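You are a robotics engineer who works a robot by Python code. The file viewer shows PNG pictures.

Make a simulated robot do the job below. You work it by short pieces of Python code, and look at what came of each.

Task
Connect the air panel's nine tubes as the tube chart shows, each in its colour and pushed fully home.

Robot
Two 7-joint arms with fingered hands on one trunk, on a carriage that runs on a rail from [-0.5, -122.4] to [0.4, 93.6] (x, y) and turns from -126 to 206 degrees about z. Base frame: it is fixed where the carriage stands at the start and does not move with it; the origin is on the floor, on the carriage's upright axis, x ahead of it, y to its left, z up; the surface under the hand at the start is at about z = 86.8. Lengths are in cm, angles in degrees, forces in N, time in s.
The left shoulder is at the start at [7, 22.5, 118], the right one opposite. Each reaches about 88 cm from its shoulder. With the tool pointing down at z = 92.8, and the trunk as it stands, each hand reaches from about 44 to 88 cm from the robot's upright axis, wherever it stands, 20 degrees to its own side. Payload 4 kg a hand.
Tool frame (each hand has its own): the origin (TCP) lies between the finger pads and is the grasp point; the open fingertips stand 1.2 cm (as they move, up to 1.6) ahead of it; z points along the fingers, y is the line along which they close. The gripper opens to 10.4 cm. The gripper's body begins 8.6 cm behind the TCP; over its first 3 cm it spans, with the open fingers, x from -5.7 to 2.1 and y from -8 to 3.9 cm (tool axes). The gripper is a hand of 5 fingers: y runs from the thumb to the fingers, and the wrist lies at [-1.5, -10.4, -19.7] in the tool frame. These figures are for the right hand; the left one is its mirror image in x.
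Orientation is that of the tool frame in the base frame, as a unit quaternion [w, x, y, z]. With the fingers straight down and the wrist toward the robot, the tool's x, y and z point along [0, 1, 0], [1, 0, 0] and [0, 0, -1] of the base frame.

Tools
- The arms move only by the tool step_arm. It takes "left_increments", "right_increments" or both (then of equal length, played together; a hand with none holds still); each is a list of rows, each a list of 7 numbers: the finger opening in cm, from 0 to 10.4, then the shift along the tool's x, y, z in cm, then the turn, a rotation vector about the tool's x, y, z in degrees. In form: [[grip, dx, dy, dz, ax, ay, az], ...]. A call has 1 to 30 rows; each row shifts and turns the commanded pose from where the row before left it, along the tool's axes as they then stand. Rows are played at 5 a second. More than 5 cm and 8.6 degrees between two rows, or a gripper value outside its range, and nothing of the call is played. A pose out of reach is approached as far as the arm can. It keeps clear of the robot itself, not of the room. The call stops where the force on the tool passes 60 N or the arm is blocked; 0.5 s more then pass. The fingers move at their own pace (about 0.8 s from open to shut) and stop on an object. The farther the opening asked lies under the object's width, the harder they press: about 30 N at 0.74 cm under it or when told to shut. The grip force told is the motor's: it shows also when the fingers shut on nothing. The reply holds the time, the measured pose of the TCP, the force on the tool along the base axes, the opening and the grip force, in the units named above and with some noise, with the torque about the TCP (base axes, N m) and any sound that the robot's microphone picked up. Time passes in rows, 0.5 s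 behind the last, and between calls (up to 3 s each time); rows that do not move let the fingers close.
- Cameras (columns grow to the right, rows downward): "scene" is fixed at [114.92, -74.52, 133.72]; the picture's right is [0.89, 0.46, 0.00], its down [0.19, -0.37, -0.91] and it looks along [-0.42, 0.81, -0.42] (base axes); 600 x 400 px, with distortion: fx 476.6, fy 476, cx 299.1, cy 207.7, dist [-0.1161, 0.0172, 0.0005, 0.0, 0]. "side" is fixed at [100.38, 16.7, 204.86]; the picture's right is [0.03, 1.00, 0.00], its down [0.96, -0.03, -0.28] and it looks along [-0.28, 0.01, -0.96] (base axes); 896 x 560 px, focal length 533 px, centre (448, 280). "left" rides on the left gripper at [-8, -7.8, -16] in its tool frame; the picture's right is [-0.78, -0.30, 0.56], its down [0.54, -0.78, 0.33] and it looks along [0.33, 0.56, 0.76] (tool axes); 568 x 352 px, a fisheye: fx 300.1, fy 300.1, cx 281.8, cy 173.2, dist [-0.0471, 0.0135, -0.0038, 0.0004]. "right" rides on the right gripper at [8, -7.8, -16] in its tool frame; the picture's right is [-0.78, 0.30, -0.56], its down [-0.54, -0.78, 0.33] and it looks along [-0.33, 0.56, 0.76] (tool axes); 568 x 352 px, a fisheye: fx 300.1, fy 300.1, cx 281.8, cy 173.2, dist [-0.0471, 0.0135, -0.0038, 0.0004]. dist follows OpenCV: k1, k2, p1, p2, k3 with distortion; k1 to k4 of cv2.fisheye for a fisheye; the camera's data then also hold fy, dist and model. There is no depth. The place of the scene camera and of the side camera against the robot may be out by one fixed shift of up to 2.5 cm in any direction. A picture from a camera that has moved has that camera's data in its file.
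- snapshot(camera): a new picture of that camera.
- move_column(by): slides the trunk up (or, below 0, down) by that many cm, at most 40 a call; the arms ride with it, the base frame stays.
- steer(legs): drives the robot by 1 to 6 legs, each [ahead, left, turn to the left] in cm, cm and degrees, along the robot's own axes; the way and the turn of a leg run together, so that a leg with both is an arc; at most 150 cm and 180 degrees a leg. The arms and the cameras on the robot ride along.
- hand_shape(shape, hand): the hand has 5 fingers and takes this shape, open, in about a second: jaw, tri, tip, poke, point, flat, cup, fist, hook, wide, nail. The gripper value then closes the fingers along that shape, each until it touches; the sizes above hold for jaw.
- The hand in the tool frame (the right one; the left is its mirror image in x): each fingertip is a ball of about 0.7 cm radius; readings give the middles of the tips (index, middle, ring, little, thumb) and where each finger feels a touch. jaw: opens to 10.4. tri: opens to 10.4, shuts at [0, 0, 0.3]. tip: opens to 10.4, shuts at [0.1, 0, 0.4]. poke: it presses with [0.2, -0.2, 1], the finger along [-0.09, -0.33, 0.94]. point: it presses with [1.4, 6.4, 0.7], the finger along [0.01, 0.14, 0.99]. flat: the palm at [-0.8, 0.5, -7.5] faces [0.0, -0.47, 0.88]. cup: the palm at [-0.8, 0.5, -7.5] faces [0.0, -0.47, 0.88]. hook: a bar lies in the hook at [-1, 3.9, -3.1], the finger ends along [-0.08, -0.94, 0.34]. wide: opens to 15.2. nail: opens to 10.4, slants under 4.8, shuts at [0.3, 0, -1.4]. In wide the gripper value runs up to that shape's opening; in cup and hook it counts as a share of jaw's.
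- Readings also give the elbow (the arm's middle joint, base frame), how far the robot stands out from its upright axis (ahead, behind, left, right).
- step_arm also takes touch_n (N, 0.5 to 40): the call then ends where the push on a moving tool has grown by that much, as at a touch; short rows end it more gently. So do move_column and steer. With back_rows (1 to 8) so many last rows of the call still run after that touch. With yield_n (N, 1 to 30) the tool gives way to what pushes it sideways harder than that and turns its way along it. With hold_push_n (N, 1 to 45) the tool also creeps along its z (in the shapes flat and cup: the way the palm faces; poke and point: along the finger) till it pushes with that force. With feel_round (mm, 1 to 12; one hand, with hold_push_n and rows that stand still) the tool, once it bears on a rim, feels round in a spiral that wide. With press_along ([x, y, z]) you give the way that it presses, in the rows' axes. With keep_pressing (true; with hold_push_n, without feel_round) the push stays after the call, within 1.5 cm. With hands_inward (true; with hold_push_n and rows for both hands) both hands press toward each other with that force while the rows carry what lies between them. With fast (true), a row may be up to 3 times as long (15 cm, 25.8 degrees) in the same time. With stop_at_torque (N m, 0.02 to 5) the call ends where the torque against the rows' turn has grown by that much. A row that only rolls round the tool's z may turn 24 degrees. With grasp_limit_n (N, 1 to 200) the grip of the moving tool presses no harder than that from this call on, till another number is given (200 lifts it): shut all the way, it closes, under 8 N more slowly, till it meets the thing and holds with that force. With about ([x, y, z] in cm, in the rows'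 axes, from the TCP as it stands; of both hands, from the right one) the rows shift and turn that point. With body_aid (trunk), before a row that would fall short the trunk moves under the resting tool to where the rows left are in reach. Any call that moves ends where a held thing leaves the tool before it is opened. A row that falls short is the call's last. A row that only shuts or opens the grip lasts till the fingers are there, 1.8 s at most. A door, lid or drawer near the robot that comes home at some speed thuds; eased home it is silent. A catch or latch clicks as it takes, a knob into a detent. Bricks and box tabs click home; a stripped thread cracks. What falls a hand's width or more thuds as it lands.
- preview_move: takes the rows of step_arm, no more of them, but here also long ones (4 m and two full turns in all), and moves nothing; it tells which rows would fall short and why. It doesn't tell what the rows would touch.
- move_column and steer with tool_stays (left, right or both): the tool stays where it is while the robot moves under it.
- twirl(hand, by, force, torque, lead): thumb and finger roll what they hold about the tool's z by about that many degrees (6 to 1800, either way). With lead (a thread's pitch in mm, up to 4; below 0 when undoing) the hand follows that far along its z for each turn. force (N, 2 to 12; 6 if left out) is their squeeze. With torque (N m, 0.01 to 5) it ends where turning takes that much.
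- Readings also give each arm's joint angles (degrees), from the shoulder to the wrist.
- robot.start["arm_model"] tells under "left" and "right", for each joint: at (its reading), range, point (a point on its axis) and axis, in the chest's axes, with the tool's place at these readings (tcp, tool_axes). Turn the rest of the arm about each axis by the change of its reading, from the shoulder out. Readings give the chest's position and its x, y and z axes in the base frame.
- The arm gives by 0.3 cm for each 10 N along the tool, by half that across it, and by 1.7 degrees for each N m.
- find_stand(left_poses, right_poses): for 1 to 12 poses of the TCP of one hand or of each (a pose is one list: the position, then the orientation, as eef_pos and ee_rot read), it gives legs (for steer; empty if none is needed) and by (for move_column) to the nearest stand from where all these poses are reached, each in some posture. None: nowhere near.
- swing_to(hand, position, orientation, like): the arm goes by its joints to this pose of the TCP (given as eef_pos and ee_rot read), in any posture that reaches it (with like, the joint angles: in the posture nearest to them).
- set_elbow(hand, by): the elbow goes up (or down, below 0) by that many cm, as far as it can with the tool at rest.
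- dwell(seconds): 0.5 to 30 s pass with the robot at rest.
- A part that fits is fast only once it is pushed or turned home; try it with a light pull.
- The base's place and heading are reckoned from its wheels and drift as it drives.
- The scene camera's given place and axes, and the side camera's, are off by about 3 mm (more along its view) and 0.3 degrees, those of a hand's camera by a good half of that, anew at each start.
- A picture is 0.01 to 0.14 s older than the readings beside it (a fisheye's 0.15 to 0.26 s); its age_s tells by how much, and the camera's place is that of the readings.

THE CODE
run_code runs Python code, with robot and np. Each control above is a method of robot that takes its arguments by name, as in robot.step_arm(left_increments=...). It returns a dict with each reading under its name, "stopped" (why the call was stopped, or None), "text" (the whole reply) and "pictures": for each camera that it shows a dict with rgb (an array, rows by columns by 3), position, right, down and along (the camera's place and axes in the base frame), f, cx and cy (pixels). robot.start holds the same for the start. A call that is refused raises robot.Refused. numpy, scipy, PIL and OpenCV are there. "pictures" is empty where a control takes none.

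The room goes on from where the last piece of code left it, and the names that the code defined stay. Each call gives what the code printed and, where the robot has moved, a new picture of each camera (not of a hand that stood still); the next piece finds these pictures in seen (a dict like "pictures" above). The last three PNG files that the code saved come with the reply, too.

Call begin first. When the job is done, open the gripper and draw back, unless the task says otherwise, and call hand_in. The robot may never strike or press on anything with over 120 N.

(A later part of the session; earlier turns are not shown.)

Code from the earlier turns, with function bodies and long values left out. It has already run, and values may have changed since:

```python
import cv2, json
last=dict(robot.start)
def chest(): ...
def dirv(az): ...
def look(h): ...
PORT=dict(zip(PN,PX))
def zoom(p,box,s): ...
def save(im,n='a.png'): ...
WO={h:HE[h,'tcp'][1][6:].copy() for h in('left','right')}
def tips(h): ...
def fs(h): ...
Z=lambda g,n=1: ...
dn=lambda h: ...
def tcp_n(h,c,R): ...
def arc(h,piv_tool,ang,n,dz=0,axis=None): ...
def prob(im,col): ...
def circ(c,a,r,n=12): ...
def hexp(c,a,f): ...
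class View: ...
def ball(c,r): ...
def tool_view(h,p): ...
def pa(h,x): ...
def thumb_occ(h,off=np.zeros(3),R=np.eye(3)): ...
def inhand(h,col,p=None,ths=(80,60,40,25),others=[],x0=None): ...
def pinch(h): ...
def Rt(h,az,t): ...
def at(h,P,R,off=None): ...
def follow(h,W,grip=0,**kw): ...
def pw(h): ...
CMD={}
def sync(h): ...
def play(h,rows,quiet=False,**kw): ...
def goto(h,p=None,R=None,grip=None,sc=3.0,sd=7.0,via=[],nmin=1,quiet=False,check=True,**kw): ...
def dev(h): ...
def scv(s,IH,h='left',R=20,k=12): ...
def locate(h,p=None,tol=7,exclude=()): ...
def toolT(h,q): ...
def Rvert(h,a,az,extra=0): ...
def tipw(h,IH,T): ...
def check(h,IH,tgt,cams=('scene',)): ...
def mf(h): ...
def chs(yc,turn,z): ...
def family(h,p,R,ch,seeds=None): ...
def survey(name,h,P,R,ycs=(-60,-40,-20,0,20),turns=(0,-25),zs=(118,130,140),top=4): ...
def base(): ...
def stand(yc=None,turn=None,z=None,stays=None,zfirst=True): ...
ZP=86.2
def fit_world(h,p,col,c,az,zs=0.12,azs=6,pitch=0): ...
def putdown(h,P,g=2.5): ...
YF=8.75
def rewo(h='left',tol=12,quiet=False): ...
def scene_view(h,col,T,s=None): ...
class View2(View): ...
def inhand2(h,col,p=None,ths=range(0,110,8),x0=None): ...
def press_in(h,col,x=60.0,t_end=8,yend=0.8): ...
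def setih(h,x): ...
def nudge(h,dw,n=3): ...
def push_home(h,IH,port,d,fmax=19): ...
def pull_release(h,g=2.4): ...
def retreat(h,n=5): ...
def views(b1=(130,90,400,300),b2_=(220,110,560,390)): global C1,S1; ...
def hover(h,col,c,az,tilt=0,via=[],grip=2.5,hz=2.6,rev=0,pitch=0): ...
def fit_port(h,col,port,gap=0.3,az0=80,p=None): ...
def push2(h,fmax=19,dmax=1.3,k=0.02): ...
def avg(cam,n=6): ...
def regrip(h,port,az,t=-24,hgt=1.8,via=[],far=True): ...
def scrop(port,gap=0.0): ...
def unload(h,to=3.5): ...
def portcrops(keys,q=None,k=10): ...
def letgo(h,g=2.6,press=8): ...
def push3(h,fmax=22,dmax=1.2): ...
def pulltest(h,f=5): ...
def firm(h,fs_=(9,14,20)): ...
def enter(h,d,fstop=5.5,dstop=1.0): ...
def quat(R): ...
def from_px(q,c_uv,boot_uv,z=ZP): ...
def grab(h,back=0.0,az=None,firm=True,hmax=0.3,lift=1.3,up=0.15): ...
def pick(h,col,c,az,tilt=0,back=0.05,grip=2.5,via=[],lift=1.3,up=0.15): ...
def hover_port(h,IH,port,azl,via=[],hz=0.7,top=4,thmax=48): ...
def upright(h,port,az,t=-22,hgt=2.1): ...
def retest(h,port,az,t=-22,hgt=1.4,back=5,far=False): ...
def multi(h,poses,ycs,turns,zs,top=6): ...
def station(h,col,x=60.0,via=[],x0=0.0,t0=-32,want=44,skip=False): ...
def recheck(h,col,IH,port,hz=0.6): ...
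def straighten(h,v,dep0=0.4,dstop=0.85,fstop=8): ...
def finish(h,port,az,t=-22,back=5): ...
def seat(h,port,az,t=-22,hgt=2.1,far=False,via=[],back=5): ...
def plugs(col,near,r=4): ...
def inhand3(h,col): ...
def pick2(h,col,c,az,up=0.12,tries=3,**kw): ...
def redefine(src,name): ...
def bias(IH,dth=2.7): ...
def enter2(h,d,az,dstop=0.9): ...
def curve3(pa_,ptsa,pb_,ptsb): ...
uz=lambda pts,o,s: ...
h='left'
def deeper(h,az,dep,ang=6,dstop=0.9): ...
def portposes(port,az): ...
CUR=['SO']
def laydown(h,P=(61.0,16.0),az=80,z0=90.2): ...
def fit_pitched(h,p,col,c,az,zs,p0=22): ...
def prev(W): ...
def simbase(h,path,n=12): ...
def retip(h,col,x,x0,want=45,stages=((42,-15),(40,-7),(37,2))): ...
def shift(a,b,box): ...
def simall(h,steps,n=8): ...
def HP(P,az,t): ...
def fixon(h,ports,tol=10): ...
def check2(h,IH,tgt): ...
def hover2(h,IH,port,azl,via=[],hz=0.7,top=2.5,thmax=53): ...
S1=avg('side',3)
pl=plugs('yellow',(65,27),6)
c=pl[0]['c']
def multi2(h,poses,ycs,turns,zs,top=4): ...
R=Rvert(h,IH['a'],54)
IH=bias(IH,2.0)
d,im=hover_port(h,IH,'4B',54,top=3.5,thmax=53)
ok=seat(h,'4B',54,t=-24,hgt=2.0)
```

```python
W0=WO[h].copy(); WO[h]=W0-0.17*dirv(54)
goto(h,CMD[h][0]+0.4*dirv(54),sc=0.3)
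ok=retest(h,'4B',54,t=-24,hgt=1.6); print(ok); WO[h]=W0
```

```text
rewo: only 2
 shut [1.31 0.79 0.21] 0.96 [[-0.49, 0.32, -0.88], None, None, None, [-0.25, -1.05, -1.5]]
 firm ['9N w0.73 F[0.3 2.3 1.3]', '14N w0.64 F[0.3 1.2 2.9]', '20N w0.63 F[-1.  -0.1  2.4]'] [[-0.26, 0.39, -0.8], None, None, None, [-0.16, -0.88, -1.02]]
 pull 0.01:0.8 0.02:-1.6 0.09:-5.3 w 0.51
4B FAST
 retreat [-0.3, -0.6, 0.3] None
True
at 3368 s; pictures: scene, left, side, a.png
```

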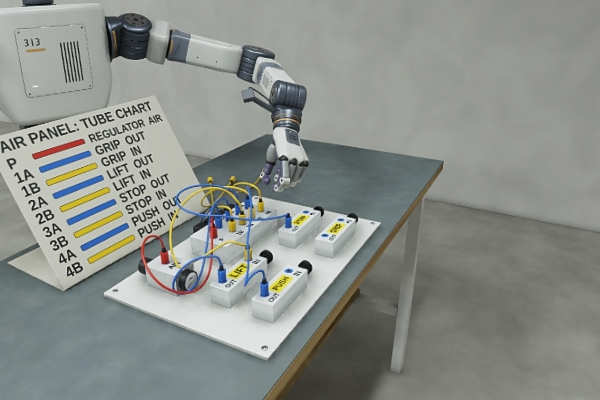

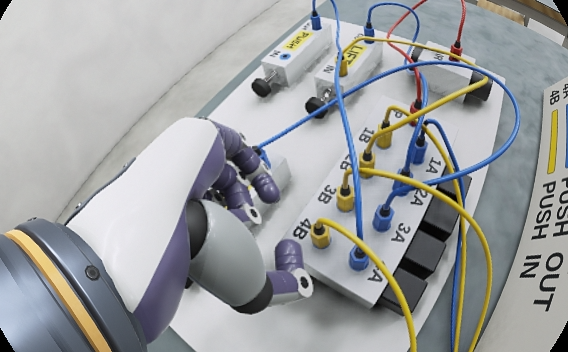

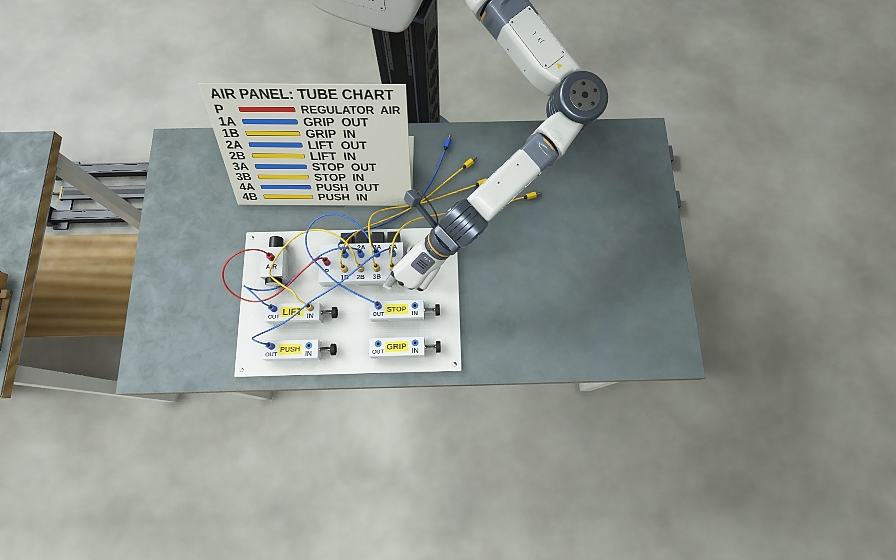

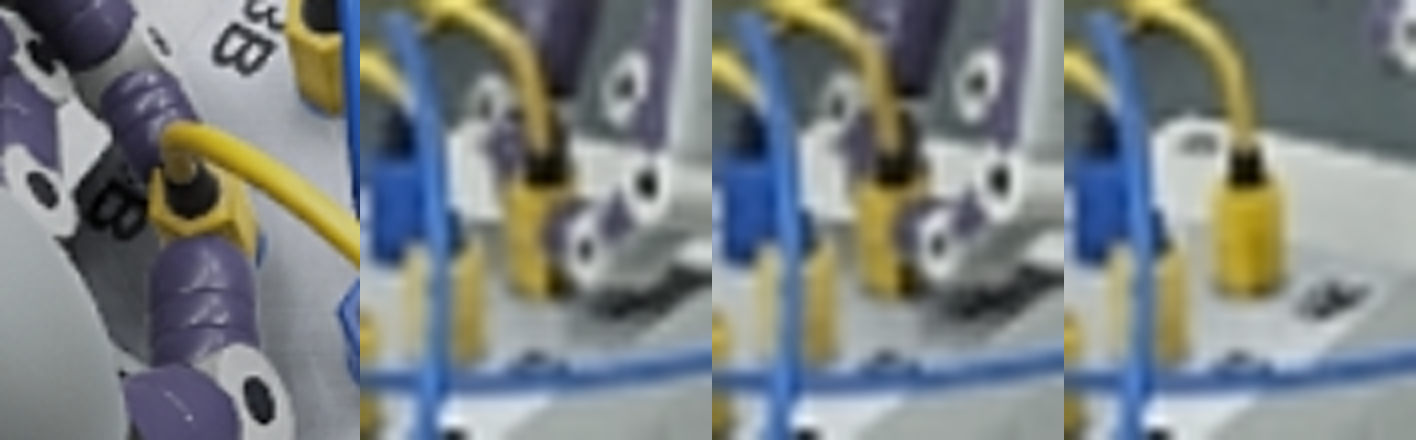

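```python
goto(h,CMD[h][0]+[2,3,6],sc=1.5,touch_n=3)
goto(h,*HP([66,30,103],65,-10),sc=2.5)
S1=avg('side',3); pl=plugs('yellow',(44.5,40),5); c=pl[0]['c']; print(last['left_joint angles'],chest()[0])
for b in ((-4,-10,124),(-8,-15,126),(0,-5,122),(-4,-18,122)):
    print(b)
    for o in simall(h,[b,HP([52,40,98],95,0),HP(c+[0,0,6],103,0),HP(c,103,0),HP([54,30,90.5],90,-8),HP([59.4,12.7,91.8],90,-32),HP([59.4,10.3,89.7],90,-32),HP([59.4,10,89.4],90,4)]): print('  ',o)
```

```text
Traceback (most recent call last):
  File "code281", line 3, in <module>
    S1=avg('side',3); pl=plugs('yellow',(44.5,40),5); c=pl[0]['c']; print(last['left_joint angles'],chest()[0])
                                                        ~~^^^
IndexError: list index out of range
at 3373 s; pictures: scene, left, side
```

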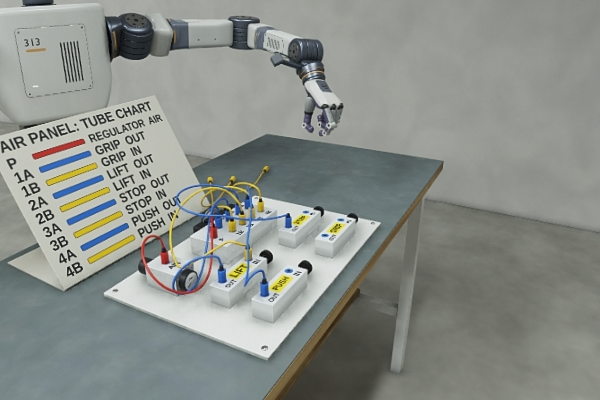

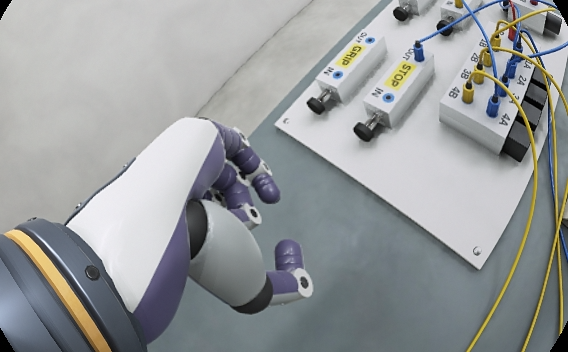

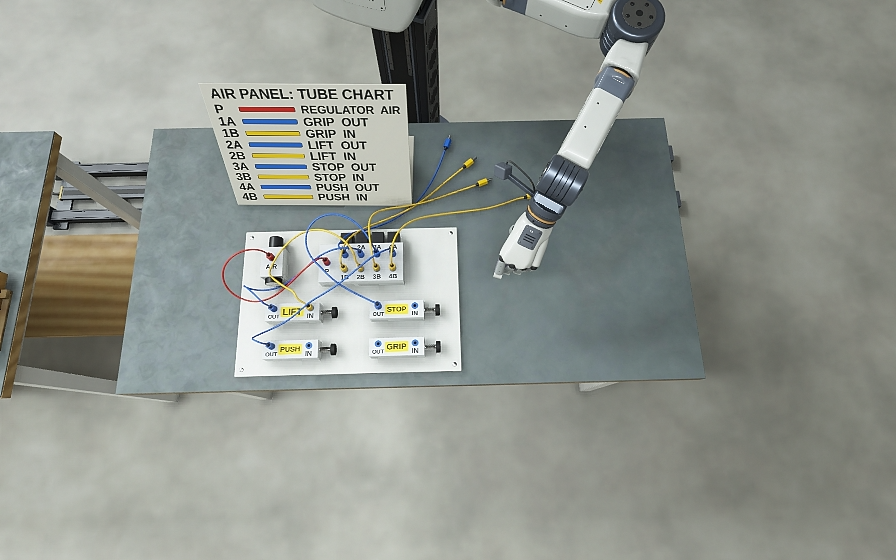

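```python
c,az=from_px(S1,(532.5,195.7),(524,198.3),ZP); print(c,az,last['left_joint angles'],chest()[0])
for b in ((-4,-10,124),(-8,-15,126),(0,-5,122),(-4,-18,122)):
    print(b)
    for o in simall(h,[b,HP([52,40,98],95,0),HP(c+[0,0,6],103,0),HP(c,103,0),HP([54,30,90.5],90,-8),HP([59.4,12.7,91.8],90,-32),HP([59.4,10.3,89.7],90,-32),HP([59.4,10,89.4],90,4)]): print('  ',o)
```

```text
[45.57 40.14 86.2 ] 106.49893990292466 [54.9, 88.3, -60.7, 97.3, 94.1, -46.7, 6.6] [  0.09   4.86 124.91]
(-4, -10, 124)
   e0.00 l49 c17.5 t26.3 q[ 62  72 -58  81  96 -59  -8]
   e0.00 l30 c18.0 t23.9 q[ 49 102 -69 114  63 -39  45]
   e0.00 l22 c18.2 t18.1 q[ 49 106 -84 122  36 -35  75]
   e0.00 l23 c17.8 t12.1 q[ 49  99 -93 117  21 -33  87]
   e0.00 l28 c14.2 t12.6 q[ 54  88 -81 112  49 -34  59]
   e0.00 l32 c11.9 t13.9 q[ 54  69 -77 107  50 -29  75]
   e0.00 l37 c9.4 t11.8 q[ 51  65 -76 106  43 -30  80]
   e0.00 l35 c6.1 t12.7 q[ 62  52 -82 108  32 -73  74]
(-8, -15, 126)
   e0.00 l49 c15.8 t28.3 q[ 56  82 -59  79 107 -53 -19]
   e0.00 l36 c16.3 t23.9 q[ 43 111 -75 108  69 -24  40]
   e0.00 l28 c17.1 t18.1 q[ 57 113 -98 116  34 -25  74]
   e0.00 l29 c17.1 t12.1 q[  66  106 -114  110   18  -24   88]
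   e0.00 l34 c14.2 t12.6 q[ 58  97 -93 108  51 -22  57]
   e0.00 l35 c11.9 t13.9 q[ 59  80 -90 106  50 -17  76]
   e0.00 l38 c9.4 t11.8 q[ 54  76 -87 105  39 -18  87]
   e0.00 l33 c6.2 t12.7 q[ 63  65 -89 111  31 -64  78]
(0, -5, 122)
   e0.00 l48 c18.2 t23.2 q[ 67  60 -58  82  88 -63  -1]
   e0.00 l27 c20.6 t23.5 q[ 54  91 -64 117  59 -53  48]
   e0.00 l18 c18.2 t18.1 q[ 48  97 -74 126  39 -48  72]
   e0.00 l18 c17.8 t12.1 q[ 44  91 -79 121  27 -45  81]
   e0.00 l23 c14.2 t12.6 q[ 53  77 -73 114  48 -46  59]
   e0.00 l30 c11.9 t13.9 q[ 53  57 -69 106  49 -40  72]
   e0.00 l38 c9.4 t11.8 q[ 51  52 -70 104  44 -41  75]
   e0.00 l36 c5.9 t12.7 q[ 63  39 -79 104  32 -79  71]
(-4, -18, 122)
   e0.00 l48 c14.4 t28.2 q[ 58  87 -58  87 104 -55  -9]
   e0.00 l27 c14.6 t23.9 q[ 48 117 -75 117  68 -31  44]
   e0.00 l19 c14.6 t18.1 q[ 59 120 -95 125  39 -31  72]
   e0.00 l20 c14.6 t12.1 q[  66  113 -110  120   24  -30   83]
   e0.00 l24 c14.2 t12.6 q[ 61 102 -91 117  50 -30  61]
   e0.00 l27 c11.9 t13.9 q[ 63  83 -90 114  46 -24  85]
   e0.00 l30 c9.4 t11.8 q[ 60  79 -89 113  37 -26  93]
   e0.00 l27 c6.4 t12.7 q[ 70  65 -91 116  35 -71  81]
at 3373 s; pictures: none, as the robot has not moved
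```

```python
stand(-5,-12,125,stays='left')
IH=pick2(h,'yellow',c,104,up=0.08,back=0.03,via=[HP([52,40,98],95,0)])
print(last['left_touch'],last['left_fingertips'][0],last['left_joint angles'])
```

```text
stand [  0.19  -5.17 -11.9 ] [  0.04  -4.88 125.14] clear (17.1, 28.0) (25.7, 38.1) elbow [27.14, 45.51, 120.92]
{'err': 0.0, 'lim': 23, 'chart': 17.7, 'table': 12.2, 'q': array([ 52., 101., -99., 115.,  17., -31.,  92.])}
plug [45.43 39.9  86.2 ] 104.1 roll 26 shift [-0.15 -0.23 -0.  ] [-0.16  0.09  0.38]
pressed [45.62 39.86 86.42] both
shut up 0.04 0.96 [[-0.38, 0.61, -1.36], None, None, None, [-0.33, -0.93, -1.2]]
 w [0.74, 0.57, 0.56] [[-0.14, 0.49, -0.81], None, None, None, [-0.2, -0.85, -1.16]]
 inhand [ -0.12  -0.19  -0.01 105.09  -2.29  25.4 ]
 quality cz -1.02 n -0.19 w 0.56
down at [45.03 39.61 86.74]
{'err': 0.0, 'lim': 22, 'chart': 17.2, 'table': 12.2, 'q': array([ 52., 101., -99., 116.,  17., -32.,  93.])}
plug [44.97 39.78 86.17] 101.7 roll 28 shift [-0.4   0.12 -0.03] [-0.06 -0.08 -0.1 ]
pressed [45.01 39.97 86.35] [[-0.66, 1.51, -0.71], None, None, None, None]
shut up -0.03 1.07 [[-0.43, 0.96, -1.14], None, None, None, [-0.28, -0.84, -1.27]]
 w [0.84, 0.78, 0.69] [[-0.4, 0.52, -1.36], None, None, None, [-0.26, -0.82, -1.4]]
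 inhand [ -0.1   -0.12   0.06 100.46   2.08   9.54]
 quality cz -1.41 n -0.12 w 0.69
[[-0.39, 0.51, -1.38], None, None, None, [-0.3, -0.81, -1.44]] [-0.53, 0.91, -1.37] [50.2, 103.4, -95.9, 116.7, 19.1, -29.0, 88.4]
at 3418 s; pictures: scene, right, left, side, a.png
```

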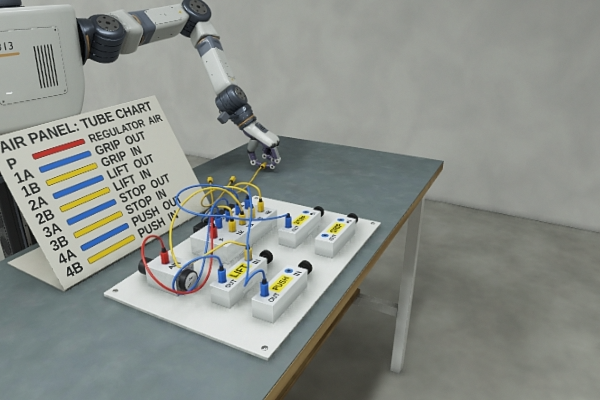

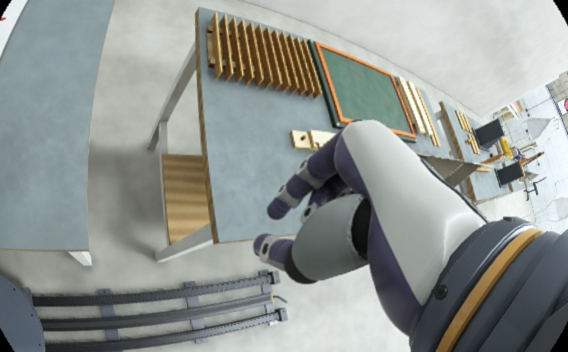

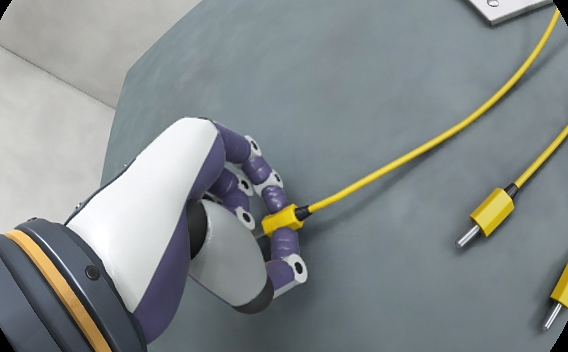

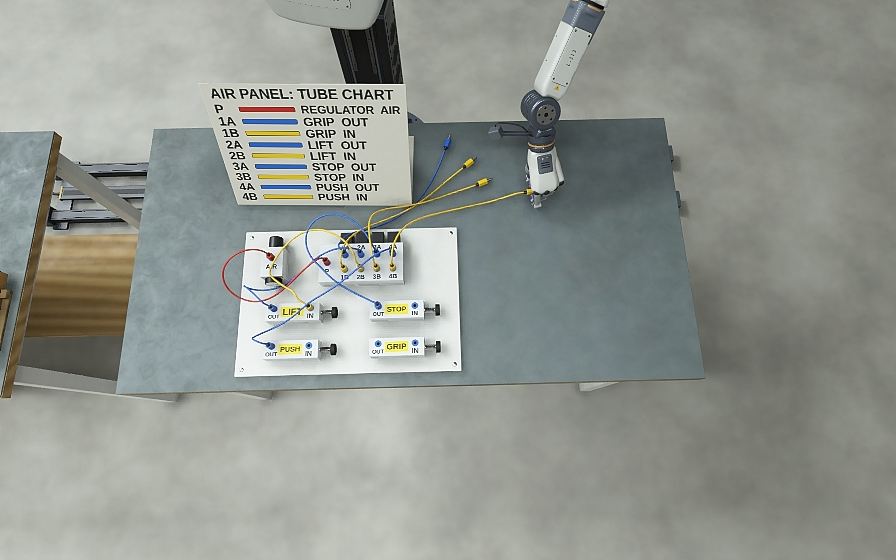

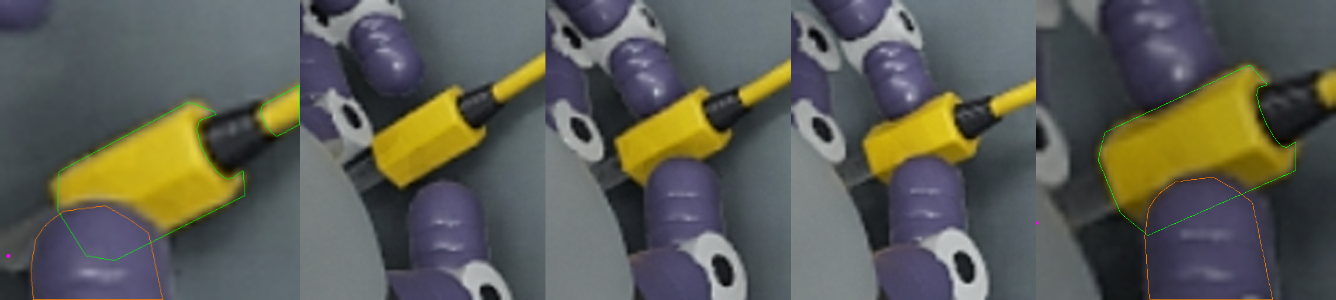

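```python
play(h,Z(0,2),grasp_limit_n=14,quiet=True)
W=[HP([50,33,89.5],95,-4),HP([55,22,90.3],90,-15),HP([59.4,YF+4,91.8],90,-32)]
goto(h,*W[-1],via=W[:-1],sc=1.4)
print(last['left_grip_width'],last['left_touch'],last['left_ft_force'],last['left_joint angles'])
IH=inhand2(h,'yellow',x0=IH['x']); print(IH['x'])
save(zoom(look(h),(200,130,480,350),4))
```

```text
0.71 [[-0.59, 0.44, -1.57], None, None, None, [-0.48, -0.87, -1.39]] [-0.6, -0.1, 0.2] [55.1, 73.0, -81.4, 107.0, 49.1, -24.7, 76.7]
[ -0.12  -0.16   0.12 101.6   -4.15  17.86]
at 3425 s; pictures: scene, left, side, a.png
```

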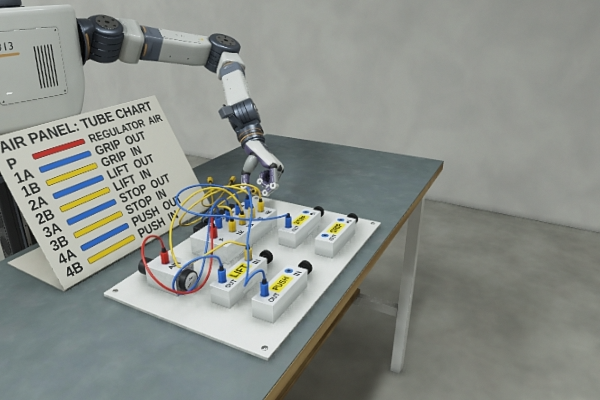

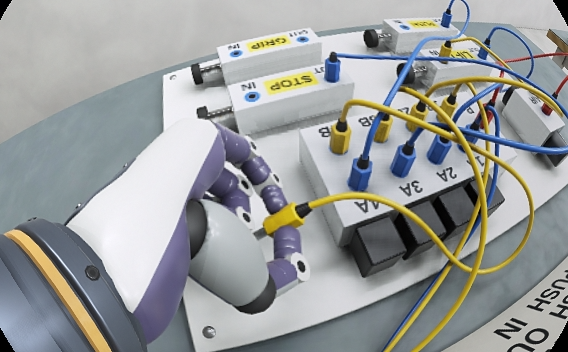

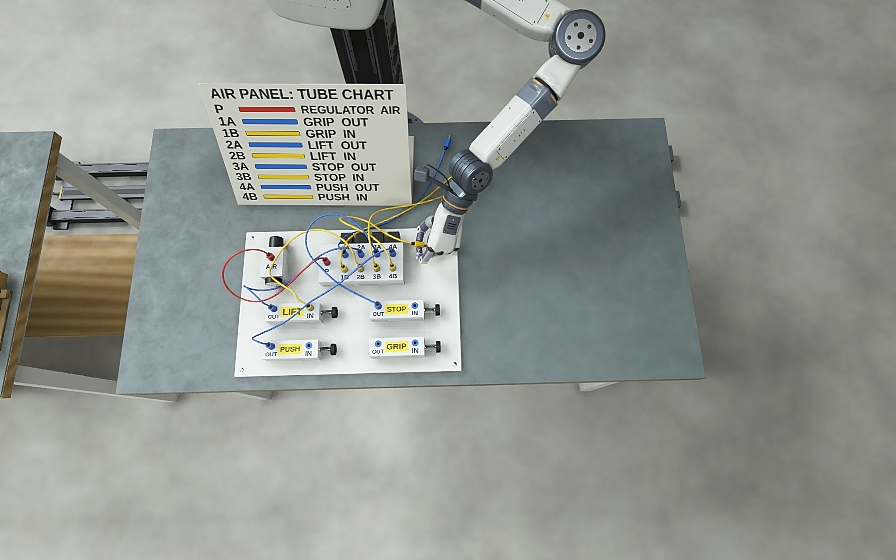

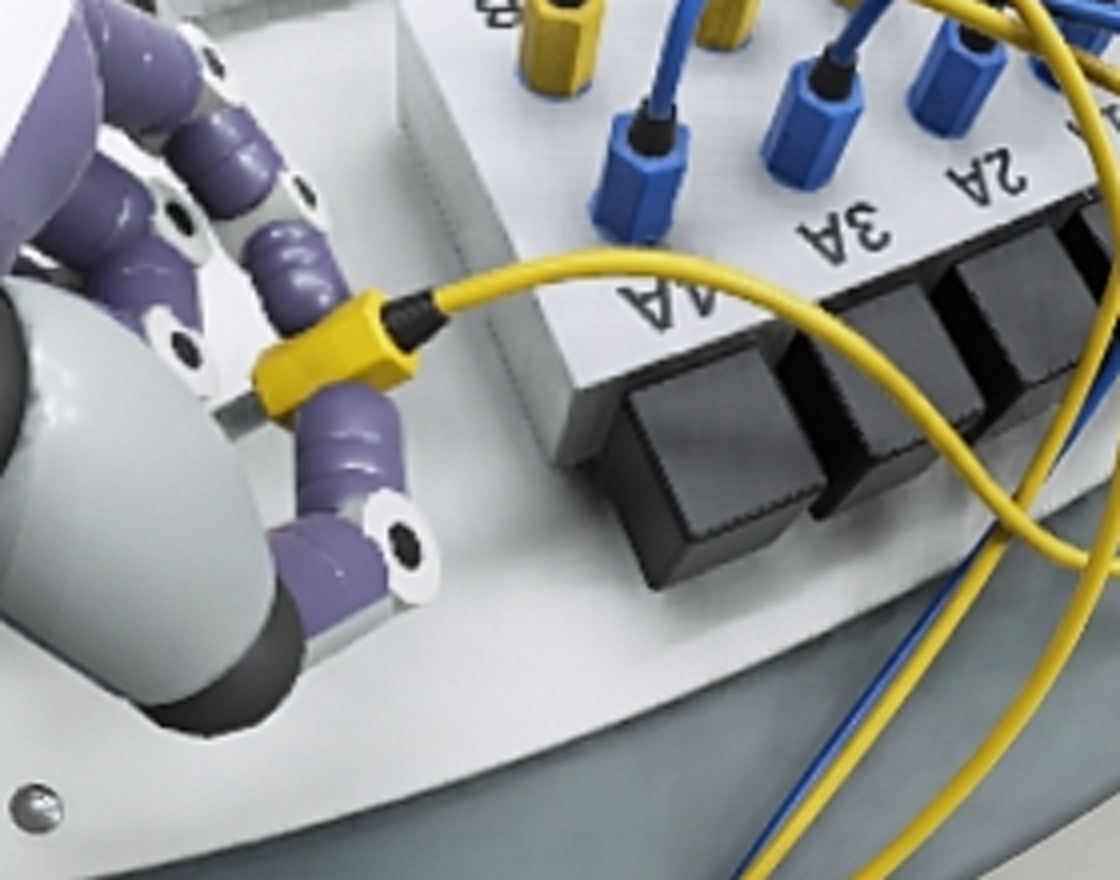

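```python
FIXP=['SI','GO','GI']; CUR[:]=[]
IH=station(h,'yellow',x=59.4,x0=-0.05,want=43,low=True)
print(last['left_joint angles'],last['left_fingertips'][0])
```

```text
rewo n 3 e 0.03 d [ 0.01 -0.08  0.03] WO [-0.02  0.06 -0.37]
  arc [59.31 10.35 89.61] [0.58, 2.22, 0.46] 0.76 [-0.01 -0.2   0.22 82.12  0.43 15.33]
  t-15 [59.28 10.11 89.38] [0.12, 2.87, 0.64] 0.71 [-0.17 -0.04  0.14 54.09  0.41  5.5 ]
  t-7 [59.28  9.95 89.36] [-0.3, 3.1, 0.88] 0.72 [-0.11  0.04  0.16 44.01 -0.24  3.34]
  t2 [59.25  9.85 89.26] [-0.71, 2.85, 0.68] 0.71 [ 0.01  0.09  0.24 35.26  1.12 -9.6 ]
 inhand [ 0.07  0.11  0.17 38.21  0.29 -6.76] [1.33 0.13 0.67] 0.68 [[-0.11, 0.49, -0.92], None, None, None, [-0.07, -0.79, -1.11]]
[58.9, 73.2, -76.7, 109.8, 53.0, -37.7, 70.9] [-0.46, 1.08, -1.37]
at 3442 s; pictures: scene, left, side, b.png
```

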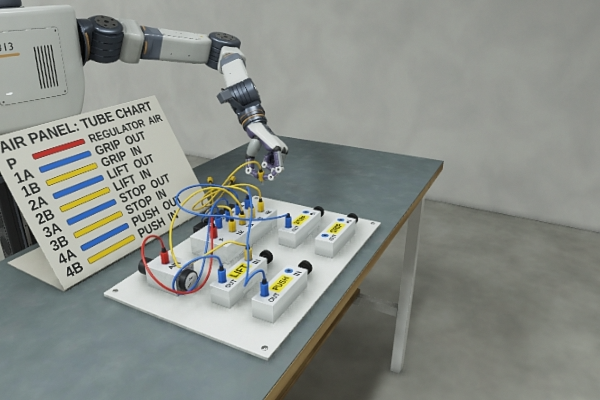

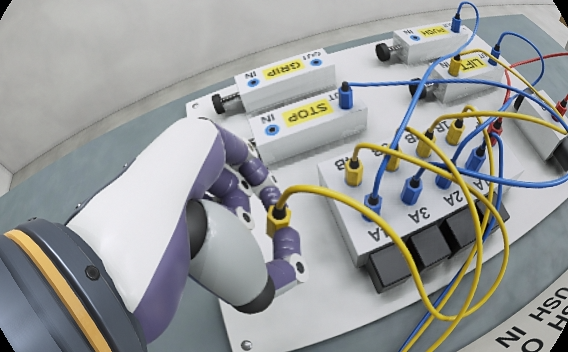

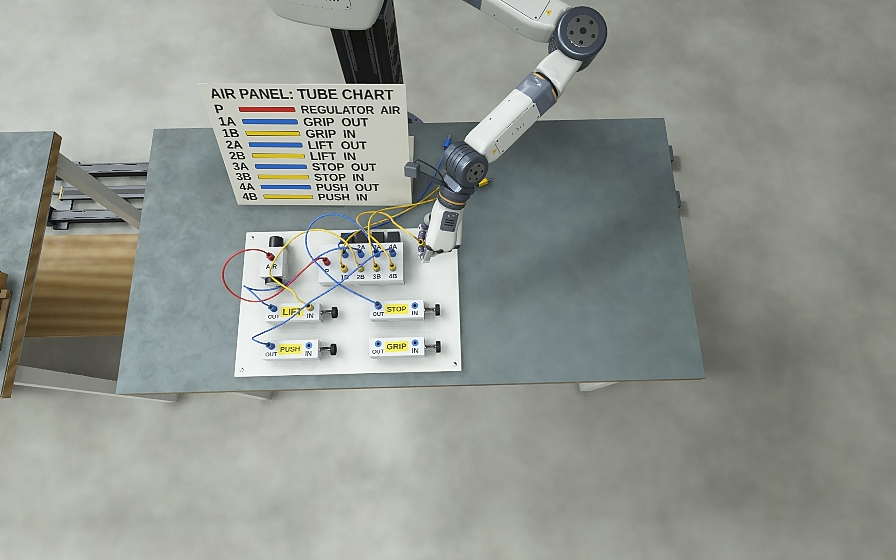

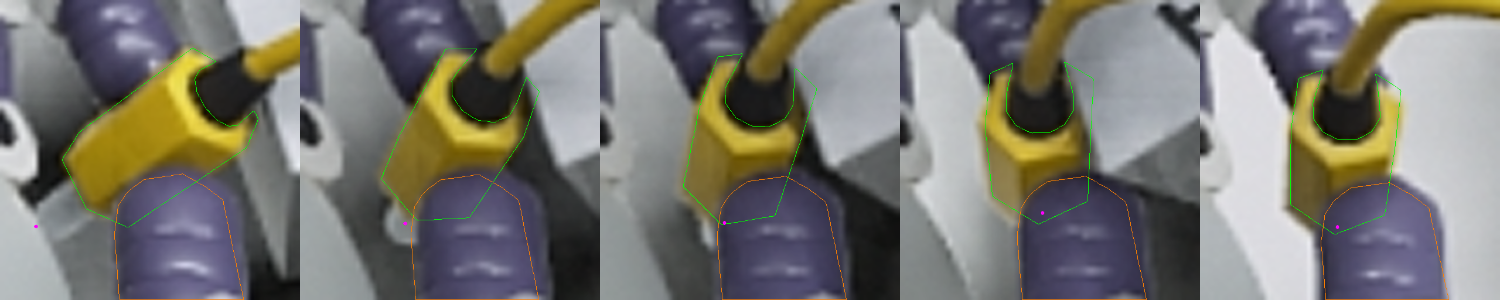

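```python
PI=PORT['PI']
st=[HP([62,28,104],85,-28),HP([61,16,116],75,-32),HP([60,3,117],65,-36),HP([68,-5,113],60,-38),(4,-38,129),HP([77,-8,106],60,-40),(8,-52,128),HP(PI+[0,0,8],60,-40),HP(PI+[0,0,1.8],60,-40),HP(PI+[0,0,1.2],60,-24)]
for o in simall(h,st): print(o)
goto(h,*st[2],via=st[:2],sc=2,sd=6); print(last['left_grip_width'],last['left_touch'],last['left_joint angles'],last['left_ft_force'])
views()
```

```text
e0.00 l35 c15.4 t19.9 q[ 65  87 -73  95 107 -40  14]
e0.00 l43 c17.3 t28.3 q[ 77  78 -65 101 103 -57  28]
e0.00 l42 c15.4 t29.8 q[ 80  63 -66 102 100 -57  35]
e0.00 l45 c11.0 t27.5 q[ 78  43 -68  77 102 -56  22]
e0.00 l46 c11.4 t27.9 q[ 68  76 -68  98  98 -42  36]
e0.00 l49 c11.5 t26.4 q[ 64  60 -66  69 109 -42  13]
e0.00 l48 c11.2 t26.4 q[ 56  80 -64  78 116 -34  15]
e0.00 l42 c8.7 t18.4 q[ 53  64 -62  56 122 -36   0]
e0.00 l36 c7.2 t12.2 q[ 48  58 -58  47 128 -35 -12]
e0.00 l39 c7.4 t12.5 q[ 58  61 -76  56 103 -28  12]
0.64 [[-0.19, 0.46, -1.25], None, None, None, [-0.34, -0.88, -1.36]] [78.7, 62.5, -65.6, 101.9, 99.7, -56.5, 35.1] [0.6, 0.0, -0.6]
at 3447 s; pictures: scene, left, side, a.png, b.png
```

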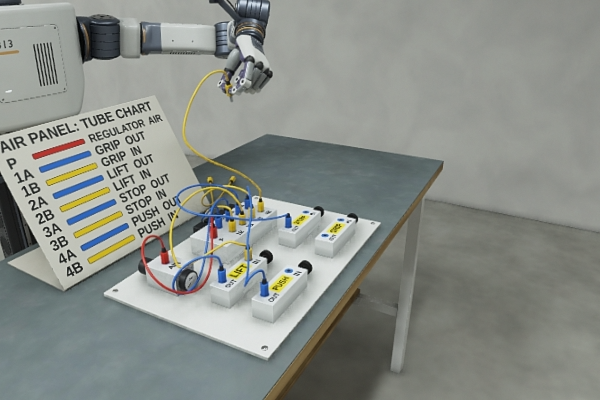

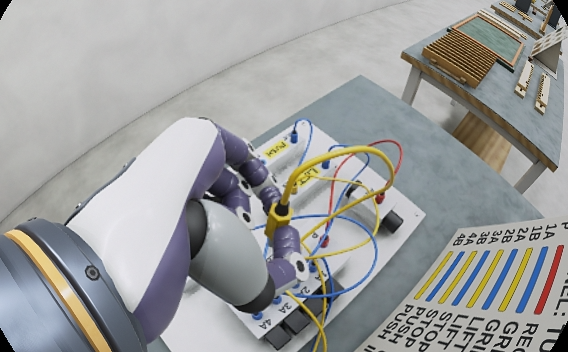

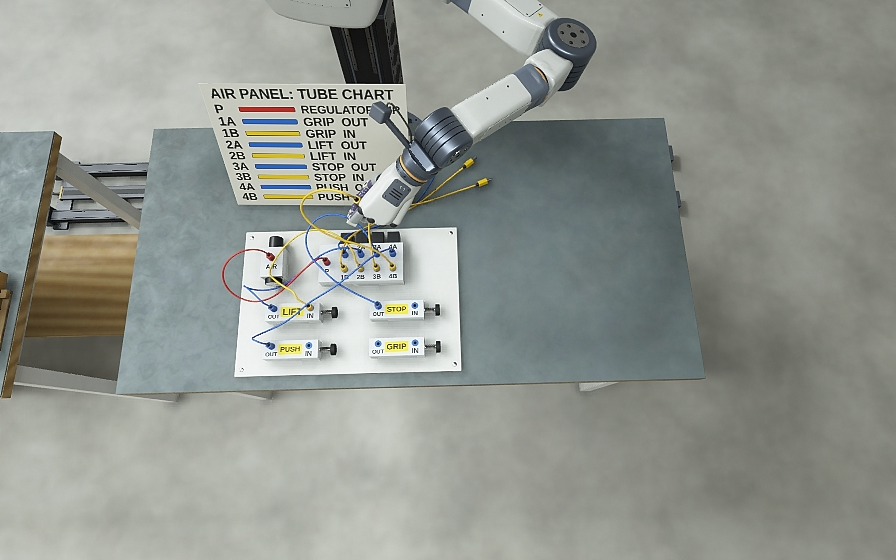

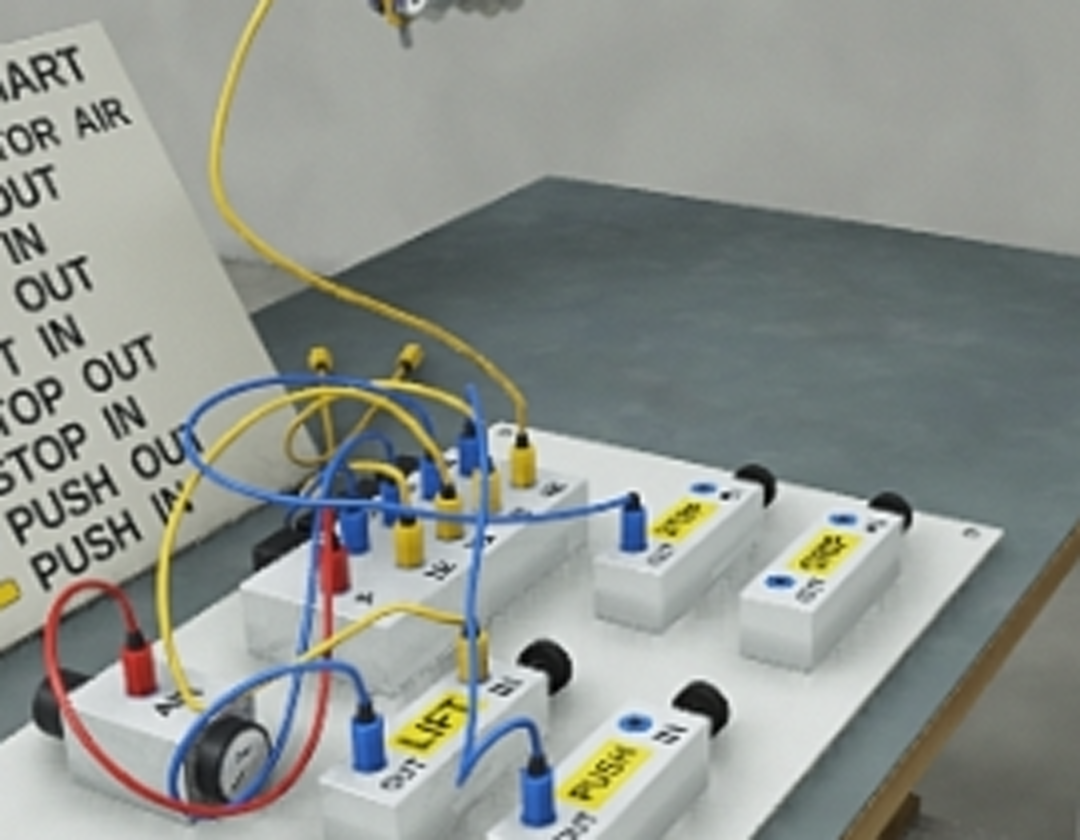

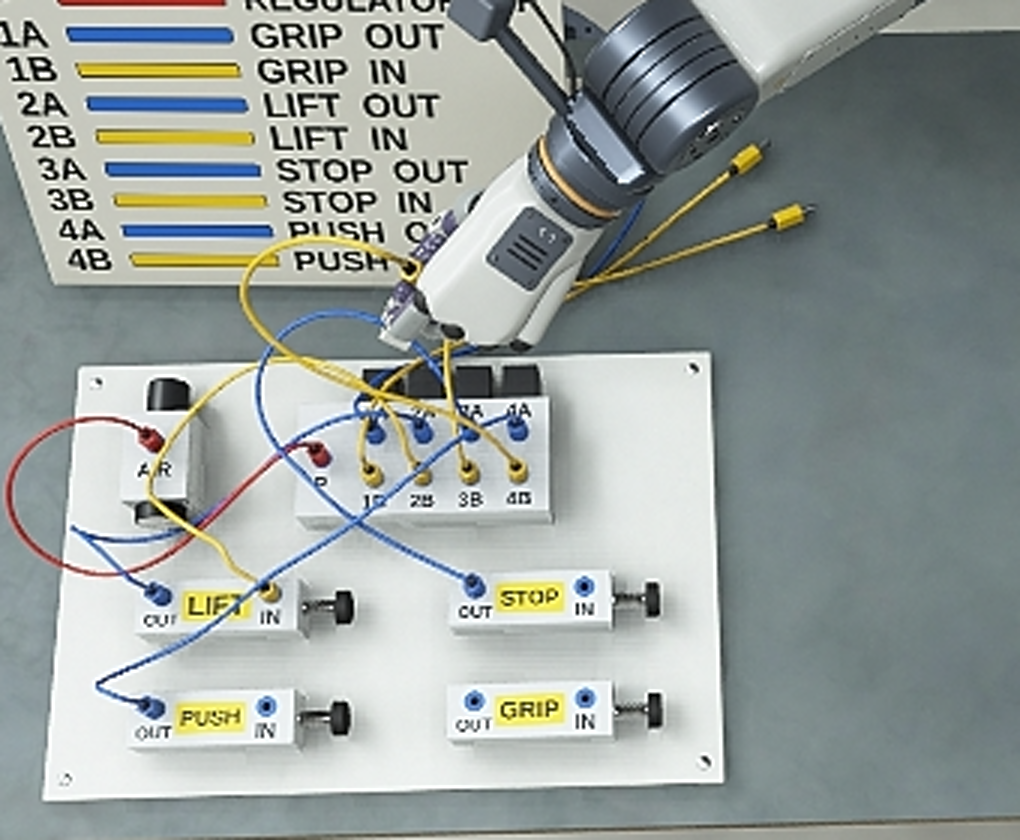

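```python
goto(h,*st[3],sc=2); stand(4,-38,129,stays='left'); goto(h,*st[5],sc=2); stand(8,-52,128,stays='left'); print(last['left_joint angles'],last['left_grip_width'],last['left_touch'])
goto(h,*HP(PI+[0,0,6.5]+dirv(60)*4.2+dirv(150)*1.0,60,-40),sc=1.2,touch_n=3)
IH=inhand2(h,'yellow',x0=IH['x']); print(IH['x'],last['left_grip_width'])
r=fixon(h,['PI']); print(WO[h])
save(np.hstack([zoom(look(h),(230,160,370,280),4),cv2.resize(IH['img'],(480,480)),cv2.resize(scv(avg('scene',3),IH,R=16,k=16),(480,480))]))
```

```text
stand [  0.22   4.29 -37.8 ] [  0.04   4.24 129.29] clear (14.3, 32.5) (37.0, 47.4) elbow [46.81, 36.93, 125.46]
stand [  0.19   7.87 -52.  ] [  0.08   7.79 127.92] clear (10.9, 26.5) (41.3, 49.5) elbow [52.34, 30.94, 123.15]
[47.5, 78.8, -53.5, 78.3, 112.6, -36.3, 17.1] 0.65 [[-0.19, 0.49, -1.16], None, None, None, [-0.33, -0.82, -1.39]]
[ 0.01  0.09  0.24 49.37 -6.74  1.91] 0.65
fixon ['PI'] d [-0.1   0.05  0.  ] res [-0.01  0.01]
[-0.02  0.06 -0.37]
at 3472 s; pictures: scene, right, left, side, a.png
```

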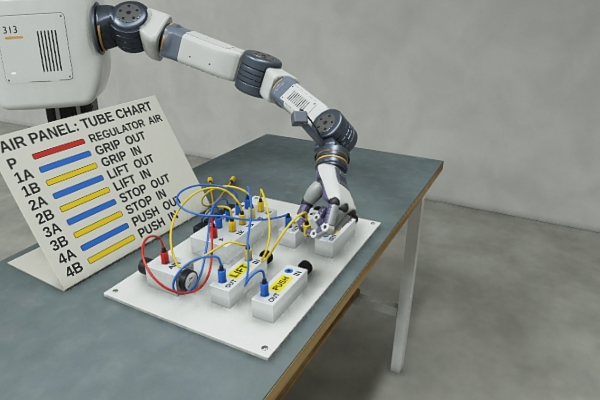

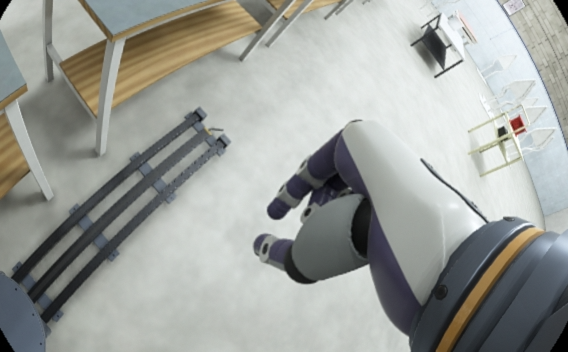

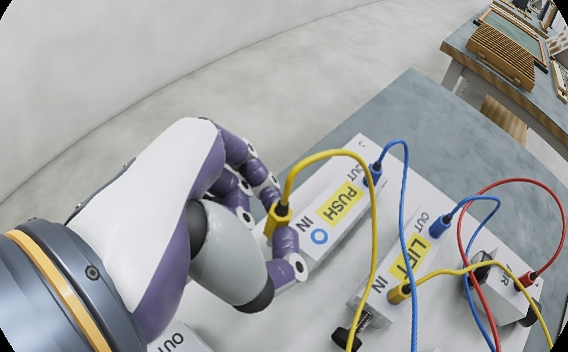

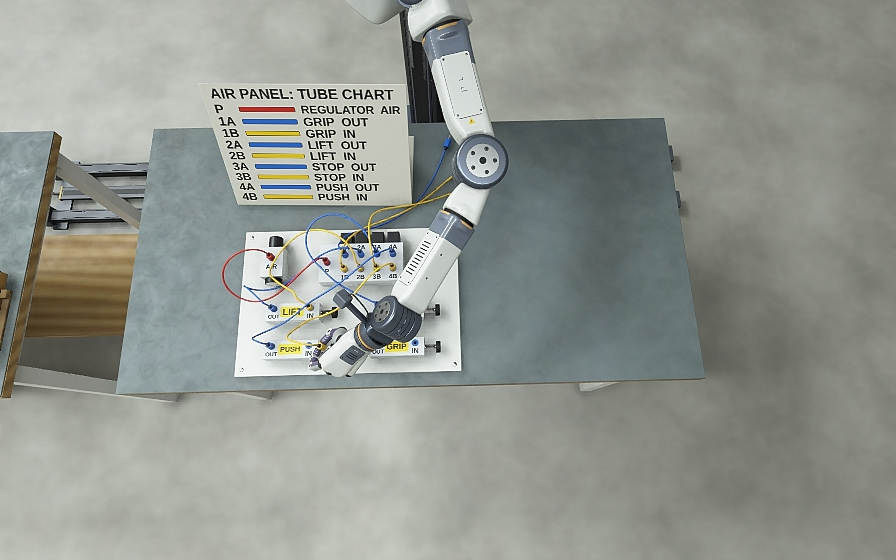

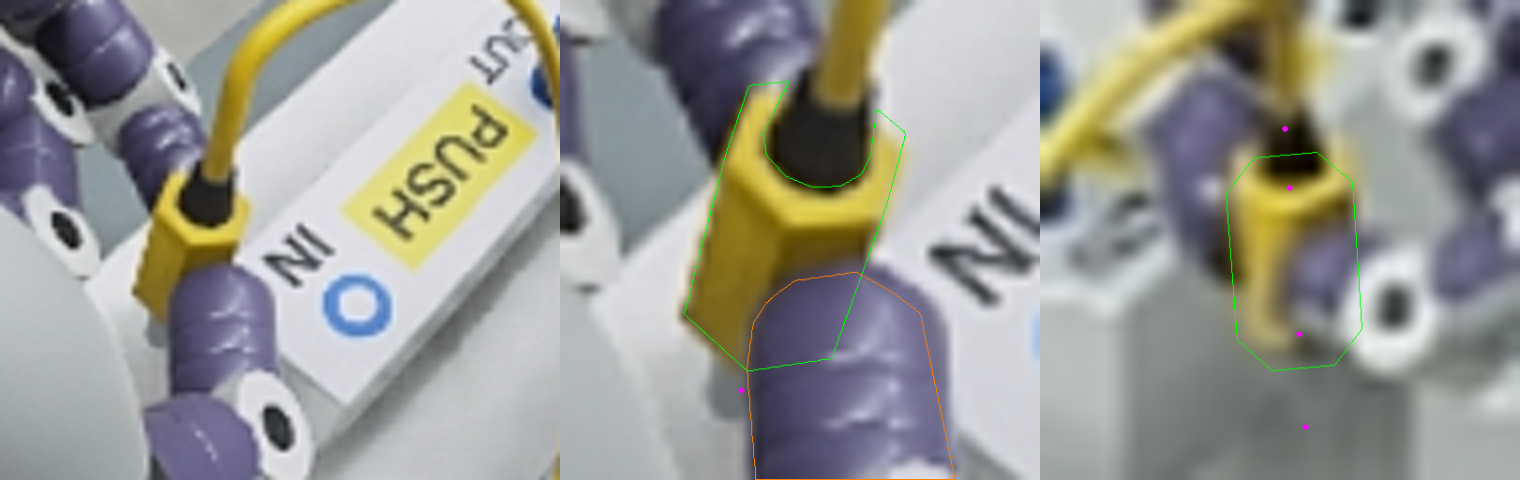

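```python
WO[h]=WO[h]+r[0]+[0,0,0.05]; IH=bias(IH,2.0)
d,im=hover2(h,IH,'PI',60); save(im)
```

```text
tilt 51.7 {'err': 0.0, 'lim': 29, 'chart': 5.1, 'table': 7.3, 'q': array([ 37.,  50., -35.,  38., 135., -43., -31.])}
 d [0.02 0.23 0.63] [0.1, -0.1, 0.5] 0.65 (5.9, 9.4)
at 3476 s; pictures: scene, left, side, a.png
```

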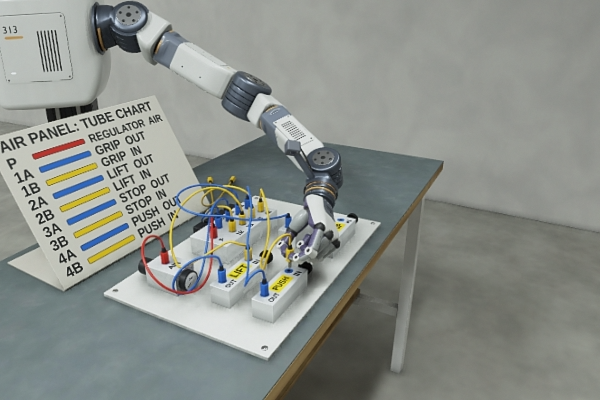

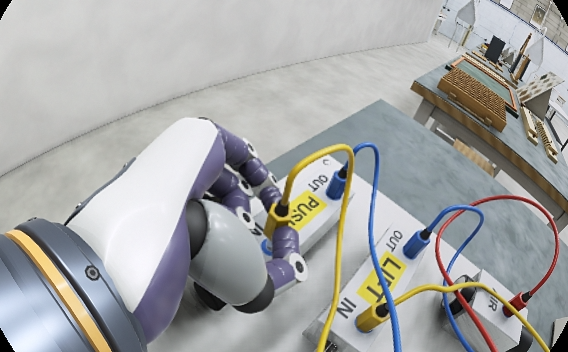

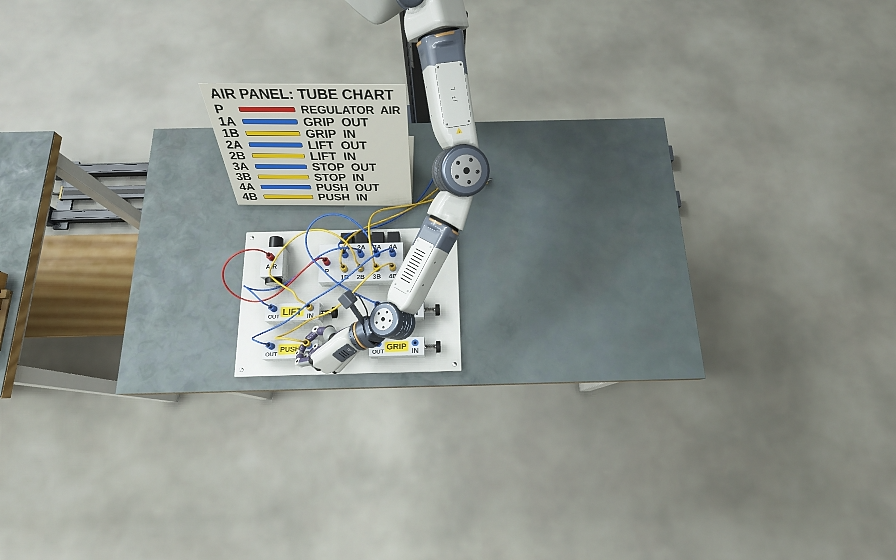

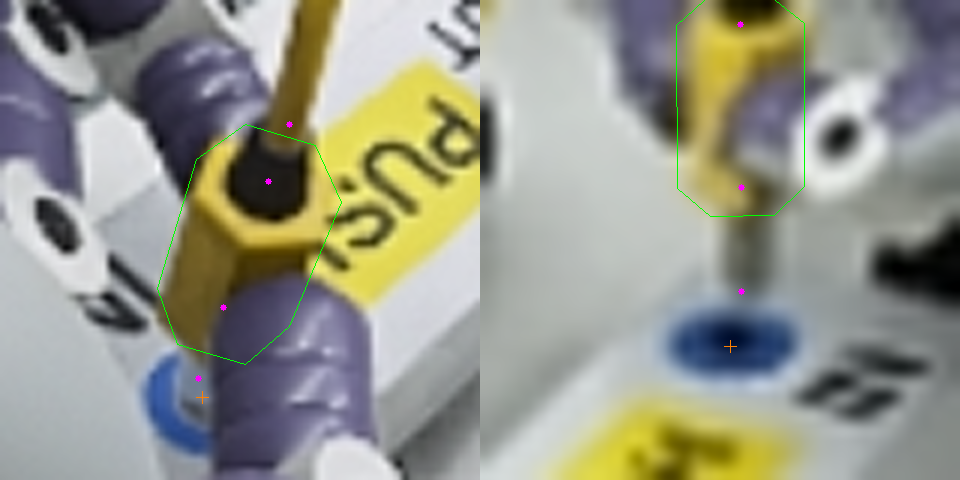

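```python
goto(h,CMD[h][0]+[-0.02,-0.27,0.03],sc=0.3); d,im=check2(h,IH,PI); print(d); save(im,'b.png')
if np.linalg.norm(d[:2])<0.15:
    why,dep=enter2(h,d,60)
    save(np.hstack([scrop('PI'),zoom(look(h),(235,170,325,280),4)]))
```

```text
[ 0.12 -0.08  0.83]
 enter -0.03:0.3/-0.0 0.20:1.4/0.0 0.21:2.7/-0.3 0.32:3.7/0.2 0.49:3.2/-0.3 0.65:2.9/0.0 0.67:4.2/-0.5 0.71:4.6/-0.9 0.96:6.4/-0.9 in w 0.72 tq 0.06 moved [ 0.01 -0.02] [0, 4]
at 3487 s; pictures: scene, left, side, b.png, a.png
```

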